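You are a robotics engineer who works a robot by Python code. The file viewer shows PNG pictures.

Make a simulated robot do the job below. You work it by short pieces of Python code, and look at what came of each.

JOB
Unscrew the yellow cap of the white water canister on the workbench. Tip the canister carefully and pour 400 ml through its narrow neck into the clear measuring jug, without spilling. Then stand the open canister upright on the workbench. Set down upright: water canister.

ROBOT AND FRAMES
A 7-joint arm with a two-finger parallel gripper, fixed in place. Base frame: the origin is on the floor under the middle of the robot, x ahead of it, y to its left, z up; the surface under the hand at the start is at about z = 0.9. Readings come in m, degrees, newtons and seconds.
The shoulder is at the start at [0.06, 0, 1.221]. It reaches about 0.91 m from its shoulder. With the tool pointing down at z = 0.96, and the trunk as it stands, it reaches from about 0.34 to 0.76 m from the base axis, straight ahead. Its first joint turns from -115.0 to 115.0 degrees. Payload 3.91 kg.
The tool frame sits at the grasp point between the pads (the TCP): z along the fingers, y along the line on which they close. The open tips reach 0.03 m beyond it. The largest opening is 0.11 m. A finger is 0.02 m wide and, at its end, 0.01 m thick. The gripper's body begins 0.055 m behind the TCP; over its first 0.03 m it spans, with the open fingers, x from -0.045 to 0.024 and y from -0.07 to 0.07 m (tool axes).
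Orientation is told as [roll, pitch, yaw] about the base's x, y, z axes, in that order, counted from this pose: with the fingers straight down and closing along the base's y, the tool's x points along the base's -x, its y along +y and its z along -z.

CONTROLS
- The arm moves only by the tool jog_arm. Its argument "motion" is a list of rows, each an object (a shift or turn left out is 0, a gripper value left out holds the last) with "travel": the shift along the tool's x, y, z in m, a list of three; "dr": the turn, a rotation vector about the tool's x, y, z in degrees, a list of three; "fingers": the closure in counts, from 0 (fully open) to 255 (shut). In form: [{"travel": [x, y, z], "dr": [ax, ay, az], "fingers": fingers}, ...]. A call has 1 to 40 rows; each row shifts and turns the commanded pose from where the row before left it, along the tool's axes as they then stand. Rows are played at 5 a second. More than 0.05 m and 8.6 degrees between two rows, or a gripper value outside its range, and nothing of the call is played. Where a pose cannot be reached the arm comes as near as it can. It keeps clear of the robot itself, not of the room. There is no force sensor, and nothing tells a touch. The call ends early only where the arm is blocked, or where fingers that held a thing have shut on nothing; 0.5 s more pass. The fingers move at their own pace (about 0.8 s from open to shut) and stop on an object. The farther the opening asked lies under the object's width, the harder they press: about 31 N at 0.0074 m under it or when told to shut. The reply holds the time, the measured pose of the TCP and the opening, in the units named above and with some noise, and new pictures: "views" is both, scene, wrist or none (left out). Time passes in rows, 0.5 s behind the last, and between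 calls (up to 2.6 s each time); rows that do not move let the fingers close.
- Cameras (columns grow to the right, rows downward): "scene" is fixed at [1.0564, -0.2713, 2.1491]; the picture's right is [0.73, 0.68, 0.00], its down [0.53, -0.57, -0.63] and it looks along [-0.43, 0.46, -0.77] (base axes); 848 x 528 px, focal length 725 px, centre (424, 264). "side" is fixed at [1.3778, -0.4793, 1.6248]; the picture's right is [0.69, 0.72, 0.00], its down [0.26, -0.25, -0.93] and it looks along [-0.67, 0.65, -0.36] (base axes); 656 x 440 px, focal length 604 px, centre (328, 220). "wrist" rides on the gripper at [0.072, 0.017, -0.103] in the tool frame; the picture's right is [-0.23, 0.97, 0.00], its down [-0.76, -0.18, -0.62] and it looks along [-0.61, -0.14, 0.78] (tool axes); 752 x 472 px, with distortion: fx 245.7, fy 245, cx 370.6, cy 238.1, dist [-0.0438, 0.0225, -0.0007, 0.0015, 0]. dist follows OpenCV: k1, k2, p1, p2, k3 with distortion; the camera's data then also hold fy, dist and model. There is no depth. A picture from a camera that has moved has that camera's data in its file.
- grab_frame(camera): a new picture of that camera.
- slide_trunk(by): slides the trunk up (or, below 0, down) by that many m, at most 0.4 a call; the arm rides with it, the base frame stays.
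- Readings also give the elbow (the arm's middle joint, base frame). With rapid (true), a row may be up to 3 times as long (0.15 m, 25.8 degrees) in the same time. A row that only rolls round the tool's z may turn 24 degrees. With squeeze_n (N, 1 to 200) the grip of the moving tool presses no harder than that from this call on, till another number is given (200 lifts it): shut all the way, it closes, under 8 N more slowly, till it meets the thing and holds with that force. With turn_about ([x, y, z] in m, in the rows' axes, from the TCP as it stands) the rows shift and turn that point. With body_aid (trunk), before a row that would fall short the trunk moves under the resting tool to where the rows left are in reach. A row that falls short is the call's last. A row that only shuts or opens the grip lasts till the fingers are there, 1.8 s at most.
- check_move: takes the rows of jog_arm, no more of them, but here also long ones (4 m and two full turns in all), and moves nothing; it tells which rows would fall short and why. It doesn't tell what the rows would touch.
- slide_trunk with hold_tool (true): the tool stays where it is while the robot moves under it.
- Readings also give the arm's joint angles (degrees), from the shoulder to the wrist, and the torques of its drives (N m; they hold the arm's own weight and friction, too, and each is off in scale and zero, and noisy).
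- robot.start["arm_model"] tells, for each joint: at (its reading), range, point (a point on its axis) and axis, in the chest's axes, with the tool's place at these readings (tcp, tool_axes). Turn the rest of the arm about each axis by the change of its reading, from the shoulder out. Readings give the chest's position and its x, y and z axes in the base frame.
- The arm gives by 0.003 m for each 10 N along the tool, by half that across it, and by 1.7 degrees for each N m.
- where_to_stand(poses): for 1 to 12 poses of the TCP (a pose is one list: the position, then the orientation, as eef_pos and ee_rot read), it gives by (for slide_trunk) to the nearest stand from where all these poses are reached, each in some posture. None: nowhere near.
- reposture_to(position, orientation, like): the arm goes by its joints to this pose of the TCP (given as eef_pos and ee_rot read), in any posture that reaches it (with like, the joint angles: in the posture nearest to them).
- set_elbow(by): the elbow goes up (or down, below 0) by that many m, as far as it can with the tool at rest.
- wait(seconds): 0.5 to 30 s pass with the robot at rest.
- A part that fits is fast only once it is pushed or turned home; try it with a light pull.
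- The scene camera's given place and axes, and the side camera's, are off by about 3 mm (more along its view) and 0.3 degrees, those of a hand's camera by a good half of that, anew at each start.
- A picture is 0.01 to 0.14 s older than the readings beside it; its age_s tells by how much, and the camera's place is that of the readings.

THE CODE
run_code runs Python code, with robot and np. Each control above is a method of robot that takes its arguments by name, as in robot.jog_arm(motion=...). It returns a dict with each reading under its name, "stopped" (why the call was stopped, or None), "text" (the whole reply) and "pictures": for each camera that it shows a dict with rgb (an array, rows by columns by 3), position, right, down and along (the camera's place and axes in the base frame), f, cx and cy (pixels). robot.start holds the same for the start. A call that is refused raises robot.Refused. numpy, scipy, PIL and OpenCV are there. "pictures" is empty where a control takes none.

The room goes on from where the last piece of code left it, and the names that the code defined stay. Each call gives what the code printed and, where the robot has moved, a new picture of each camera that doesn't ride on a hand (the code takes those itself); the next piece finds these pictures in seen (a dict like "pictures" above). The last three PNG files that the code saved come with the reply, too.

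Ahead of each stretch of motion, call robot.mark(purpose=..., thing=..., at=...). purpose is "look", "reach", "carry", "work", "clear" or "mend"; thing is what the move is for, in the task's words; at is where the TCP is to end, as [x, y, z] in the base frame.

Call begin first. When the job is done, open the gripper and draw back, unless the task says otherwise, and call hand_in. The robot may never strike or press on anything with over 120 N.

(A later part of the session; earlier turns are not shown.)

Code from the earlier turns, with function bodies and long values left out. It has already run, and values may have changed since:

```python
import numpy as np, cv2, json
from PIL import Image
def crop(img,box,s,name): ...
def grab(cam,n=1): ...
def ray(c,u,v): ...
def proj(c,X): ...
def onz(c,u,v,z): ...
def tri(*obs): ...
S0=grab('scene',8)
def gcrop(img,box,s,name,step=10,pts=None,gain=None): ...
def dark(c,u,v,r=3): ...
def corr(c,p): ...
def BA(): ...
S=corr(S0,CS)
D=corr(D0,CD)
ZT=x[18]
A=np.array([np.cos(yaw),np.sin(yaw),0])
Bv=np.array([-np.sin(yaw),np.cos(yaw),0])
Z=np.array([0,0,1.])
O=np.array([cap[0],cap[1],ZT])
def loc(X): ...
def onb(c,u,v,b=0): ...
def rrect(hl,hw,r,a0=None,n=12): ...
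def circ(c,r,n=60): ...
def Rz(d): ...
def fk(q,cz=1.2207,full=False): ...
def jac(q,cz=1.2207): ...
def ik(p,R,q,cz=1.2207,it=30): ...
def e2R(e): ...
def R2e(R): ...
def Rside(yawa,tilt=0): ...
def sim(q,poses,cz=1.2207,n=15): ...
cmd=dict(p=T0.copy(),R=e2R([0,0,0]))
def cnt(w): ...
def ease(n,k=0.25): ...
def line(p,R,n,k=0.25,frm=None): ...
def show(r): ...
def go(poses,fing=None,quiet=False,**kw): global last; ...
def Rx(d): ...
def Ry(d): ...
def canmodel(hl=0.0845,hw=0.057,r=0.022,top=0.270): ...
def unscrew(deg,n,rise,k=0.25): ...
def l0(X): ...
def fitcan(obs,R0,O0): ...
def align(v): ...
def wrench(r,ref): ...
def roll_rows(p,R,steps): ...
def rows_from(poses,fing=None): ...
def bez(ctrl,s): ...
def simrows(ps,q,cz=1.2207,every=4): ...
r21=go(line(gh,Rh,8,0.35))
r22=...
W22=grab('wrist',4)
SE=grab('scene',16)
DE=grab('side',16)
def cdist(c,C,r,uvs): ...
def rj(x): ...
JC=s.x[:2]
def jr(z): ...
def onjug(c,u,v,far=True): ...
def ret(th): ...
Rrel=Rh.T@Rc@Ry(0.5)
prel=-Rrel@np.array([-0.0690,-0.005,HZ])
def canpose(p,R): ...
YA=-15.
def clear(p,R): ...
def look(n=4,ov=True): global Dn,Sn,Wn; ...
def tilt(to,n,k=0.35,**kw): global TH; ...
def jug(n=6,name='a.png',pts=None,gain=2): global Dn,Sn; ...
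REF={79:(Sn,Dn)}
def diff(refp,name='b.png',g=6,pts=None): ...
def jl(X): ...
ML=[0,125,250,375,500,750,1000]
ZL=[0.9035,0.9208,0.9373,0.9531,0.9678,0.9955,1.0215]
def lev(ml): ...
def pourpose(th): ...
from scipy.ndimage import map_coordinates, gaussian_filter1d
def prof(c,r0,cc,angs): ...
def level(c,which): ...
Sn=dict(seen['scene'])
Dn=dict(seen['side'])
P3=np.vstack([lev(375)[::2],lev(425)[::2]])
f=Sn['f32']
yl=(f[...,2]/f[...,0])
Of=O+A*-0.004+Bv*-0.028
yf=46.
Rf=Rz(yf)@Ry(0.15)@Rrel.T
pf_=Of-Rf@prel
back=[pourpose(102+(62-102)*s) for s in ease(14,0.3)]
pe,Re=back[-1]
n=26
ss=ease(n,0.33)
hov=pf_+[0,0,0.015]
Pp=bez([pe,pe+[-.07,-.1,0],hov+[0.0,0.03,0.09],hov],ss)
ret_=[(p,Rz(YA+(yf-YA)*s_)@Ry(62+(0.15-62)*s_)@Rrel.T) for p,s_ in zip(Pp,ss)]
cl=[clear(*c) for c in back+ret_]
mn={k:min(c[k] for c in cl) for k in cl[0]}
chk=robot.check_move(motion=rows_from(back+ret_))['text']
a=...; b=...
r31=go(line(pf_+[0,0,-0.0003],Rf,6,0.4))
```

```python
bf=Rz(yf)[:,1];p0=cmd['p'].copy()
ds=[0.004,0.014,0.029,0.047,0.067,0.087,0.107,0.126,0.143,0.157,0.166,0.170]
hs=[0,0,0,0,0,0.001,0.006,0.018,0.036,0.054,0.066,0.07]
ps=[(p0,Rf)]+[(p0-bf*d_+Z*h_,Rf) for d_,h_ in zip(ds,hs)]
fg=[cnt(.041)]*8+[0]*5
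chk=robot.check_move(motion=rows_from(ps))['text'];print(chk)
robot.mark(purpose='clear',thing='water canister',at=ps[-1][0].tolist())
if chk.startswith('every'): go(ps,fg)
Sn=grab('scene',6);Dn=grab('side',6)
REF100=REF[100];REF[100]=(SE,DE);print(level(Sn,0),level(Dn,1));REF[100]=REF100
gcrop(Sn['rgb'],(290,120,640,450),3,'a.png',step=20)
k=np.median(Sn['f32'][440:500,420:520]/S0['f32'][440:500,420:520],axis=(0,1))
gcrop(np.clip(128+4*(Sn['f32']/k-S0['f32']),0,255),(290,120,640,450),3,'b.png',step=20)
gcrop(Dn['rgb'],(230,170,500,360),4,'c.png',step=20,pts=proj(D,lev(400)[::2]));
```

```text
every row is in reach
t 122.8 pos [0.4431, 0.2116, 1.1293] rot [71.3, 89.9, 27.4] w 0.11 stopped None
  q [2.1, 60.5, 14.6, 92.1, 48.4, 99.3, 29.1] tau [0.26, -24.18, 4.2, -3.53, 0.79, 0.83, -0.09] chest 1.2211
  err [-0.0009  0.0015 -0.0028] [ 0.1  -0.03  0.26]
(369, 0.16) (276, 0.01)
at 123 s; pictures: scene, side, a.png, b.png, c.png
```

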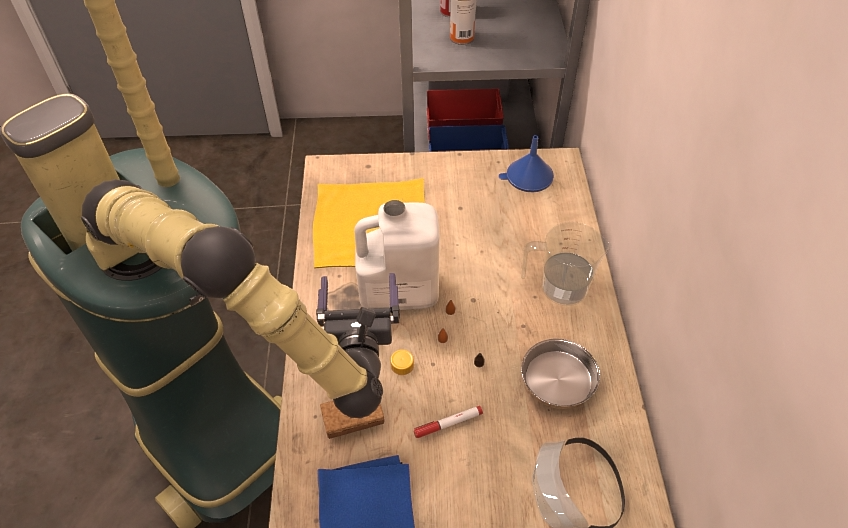

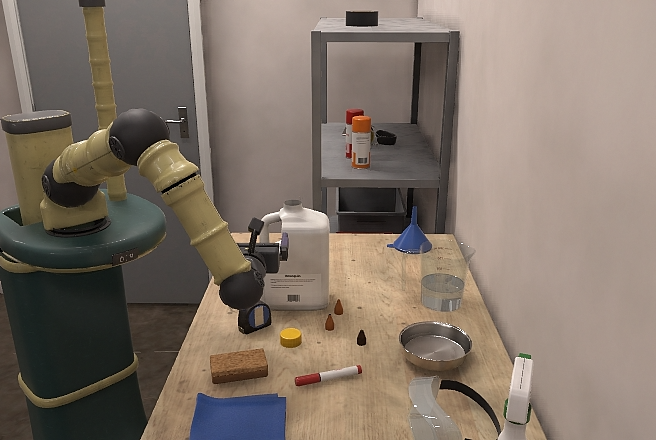

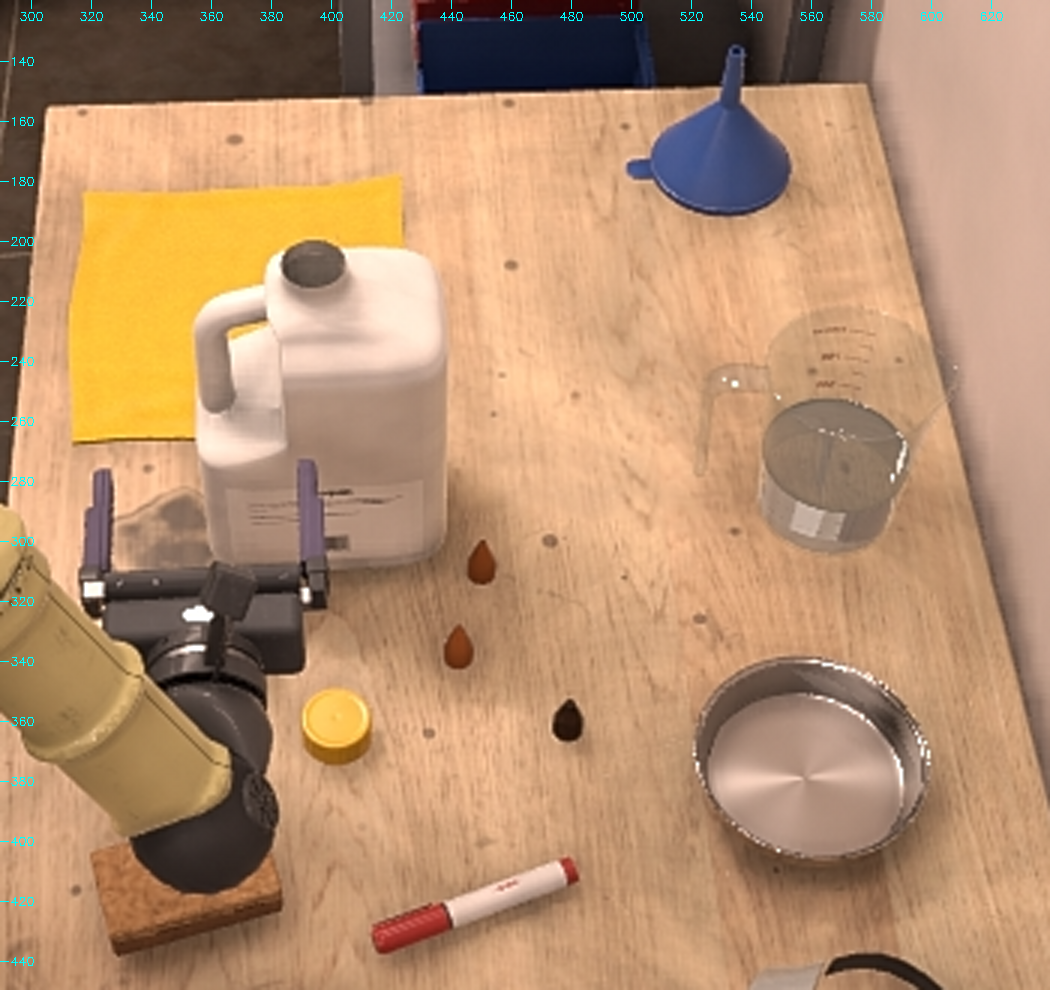

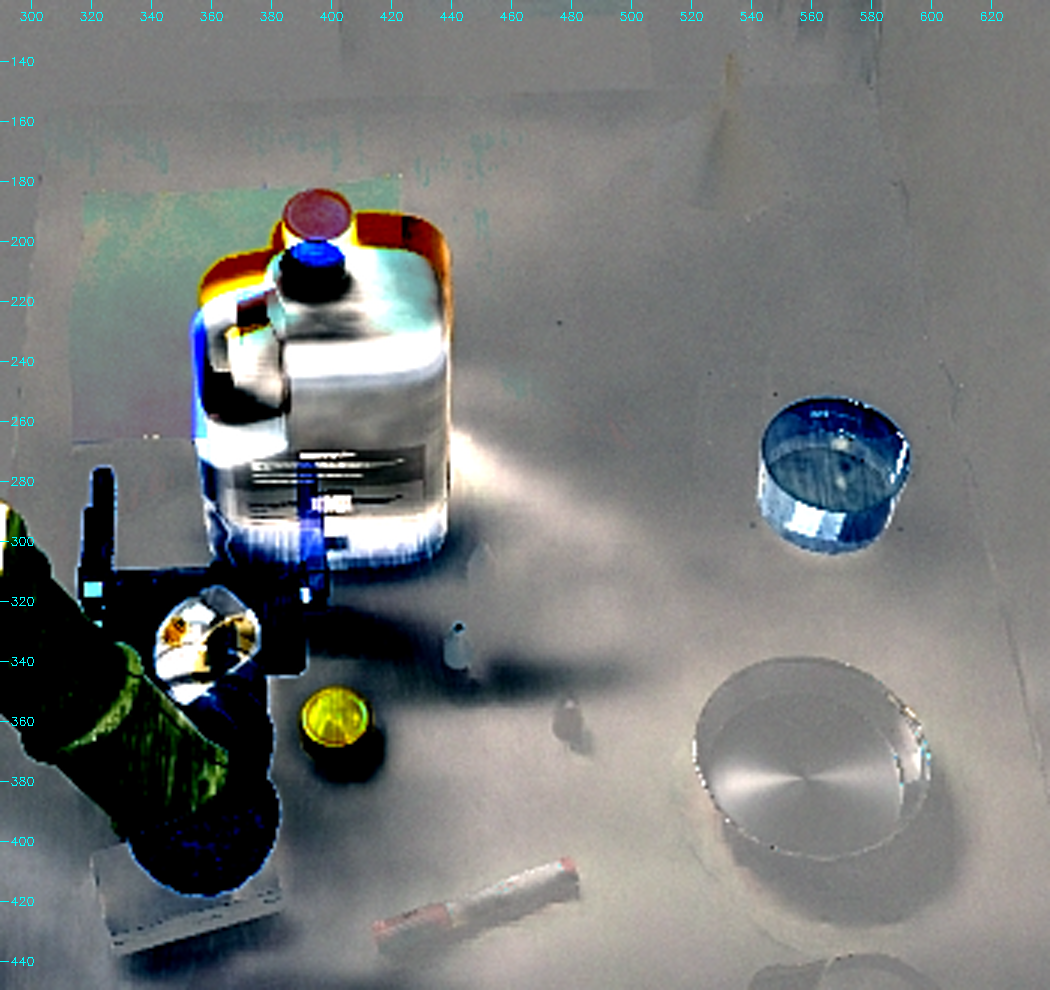

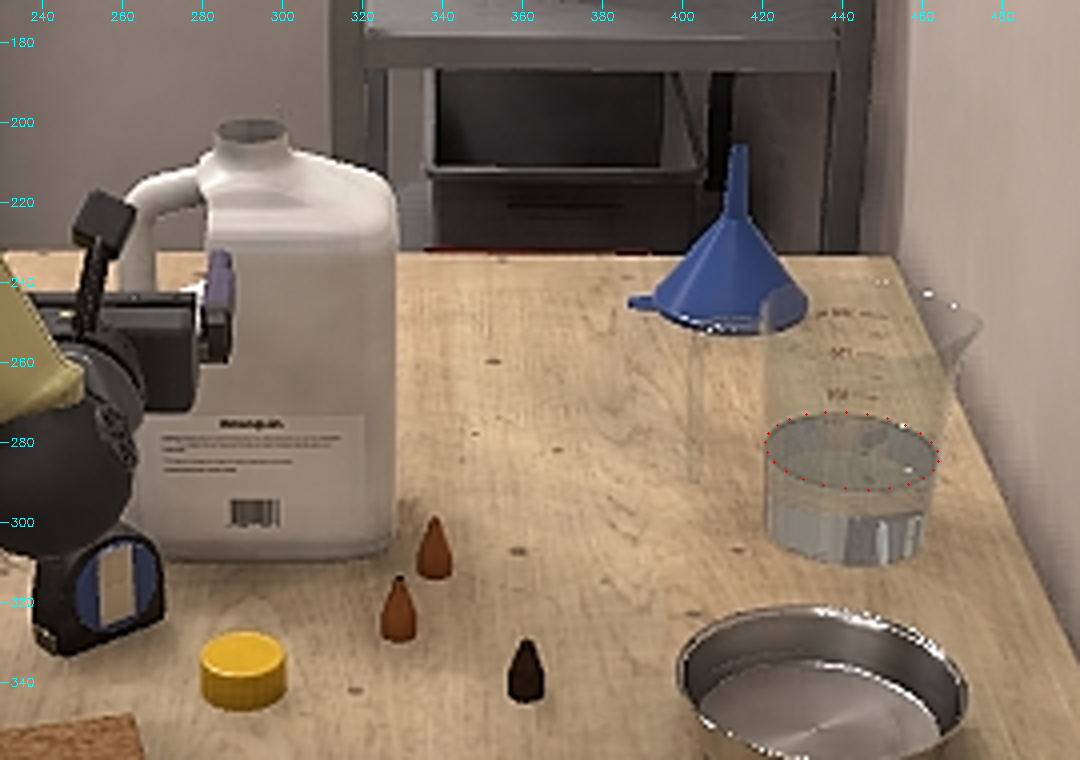

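```python
t=np.radians(np.arange(0,360,3.))
for c,cc,nm in((Sn,S,'scene'),(Dn,D,'side')):
    g=np.minimum(c['f32'].mean(2),190);rid=cv2.GaussianBlur(g,(0,0),0.6)-cv2.GaussianBlur(g,(0,0),1.6);best=[]
    for z in np.arange(0.945,0.968,0.0002):
        for dr_ in np.arange(-0.004,0.001,0.0004):
            uv=proj(cc,np.c_[JC[0]+(jr(z)+dr_)*np.cos(t),JC[1]+(jr(z)+dr_)*np.sin(t),0*t+z]);best.append((map_coordinates(rid,[uv[:,1],uv[:,0]],order=1).mean(),z,dr_))
    b=min(best);print(nm,np.round(b,4),'ml',round(float(np.interp(b[1],ZL,ML))))
a=gcrop(Sn['f32'],(535,238,600,308),12,None,gain=2.5,pts=proj(S,lev(400)[::2]));b=gcrop(Dn['f32'],(410,248,475,318),12,None,gain=2.5,pts=proj(D,lev(400)[::2]))
Image.fromarray(np.hstack([a,b])).save('a.png')
```

```text
scene [-7.6794  0.9552 -0.0032] ml 393
side [-8.1865  0.9544 -0.0032] ml 386
at 123 s; pictures: a.png
```

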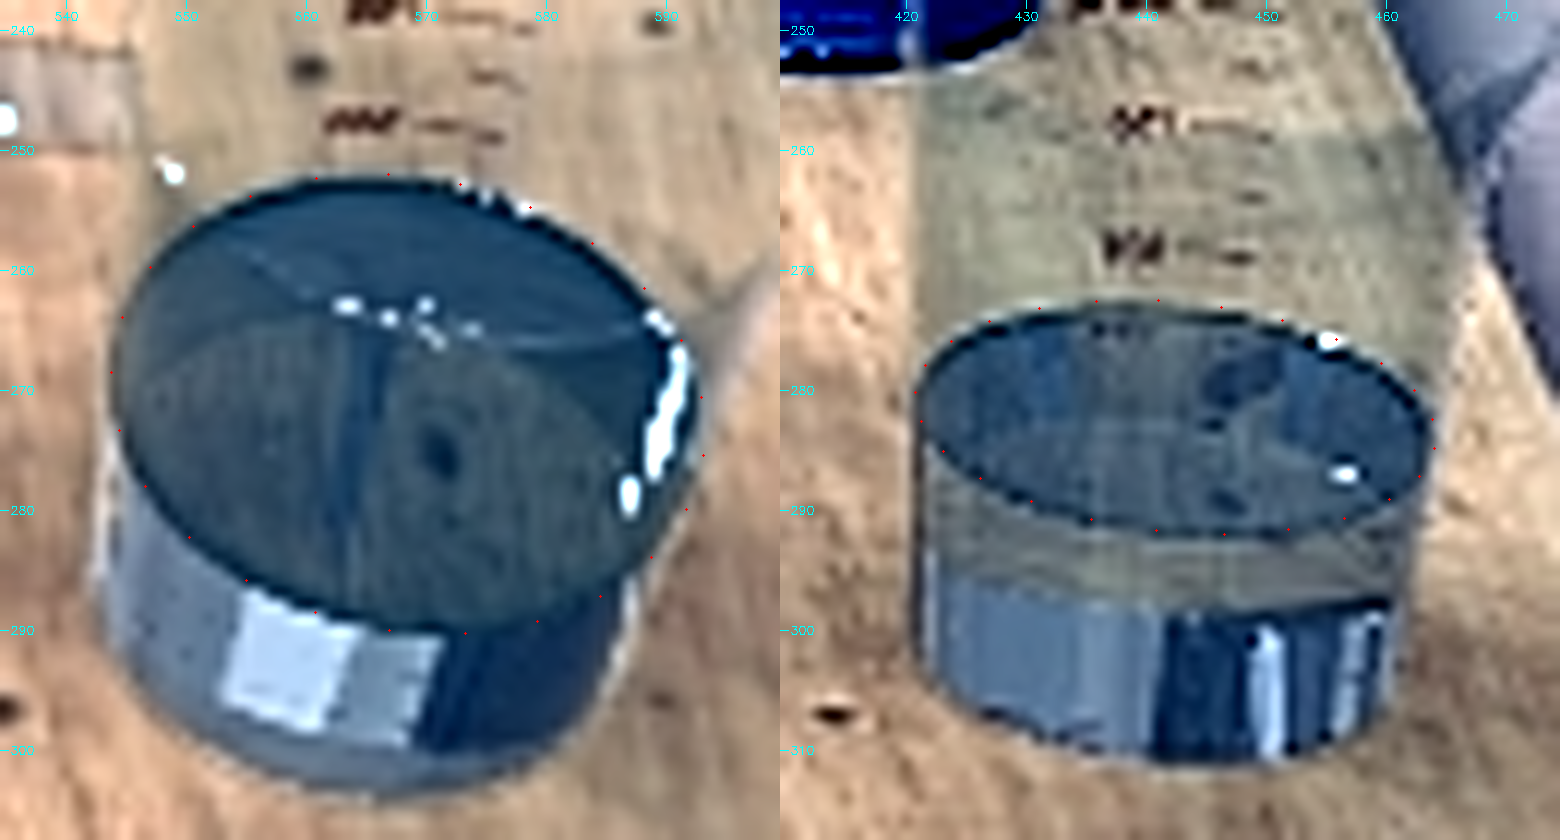

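Request:
hand_in()

```text
Handed in.
```

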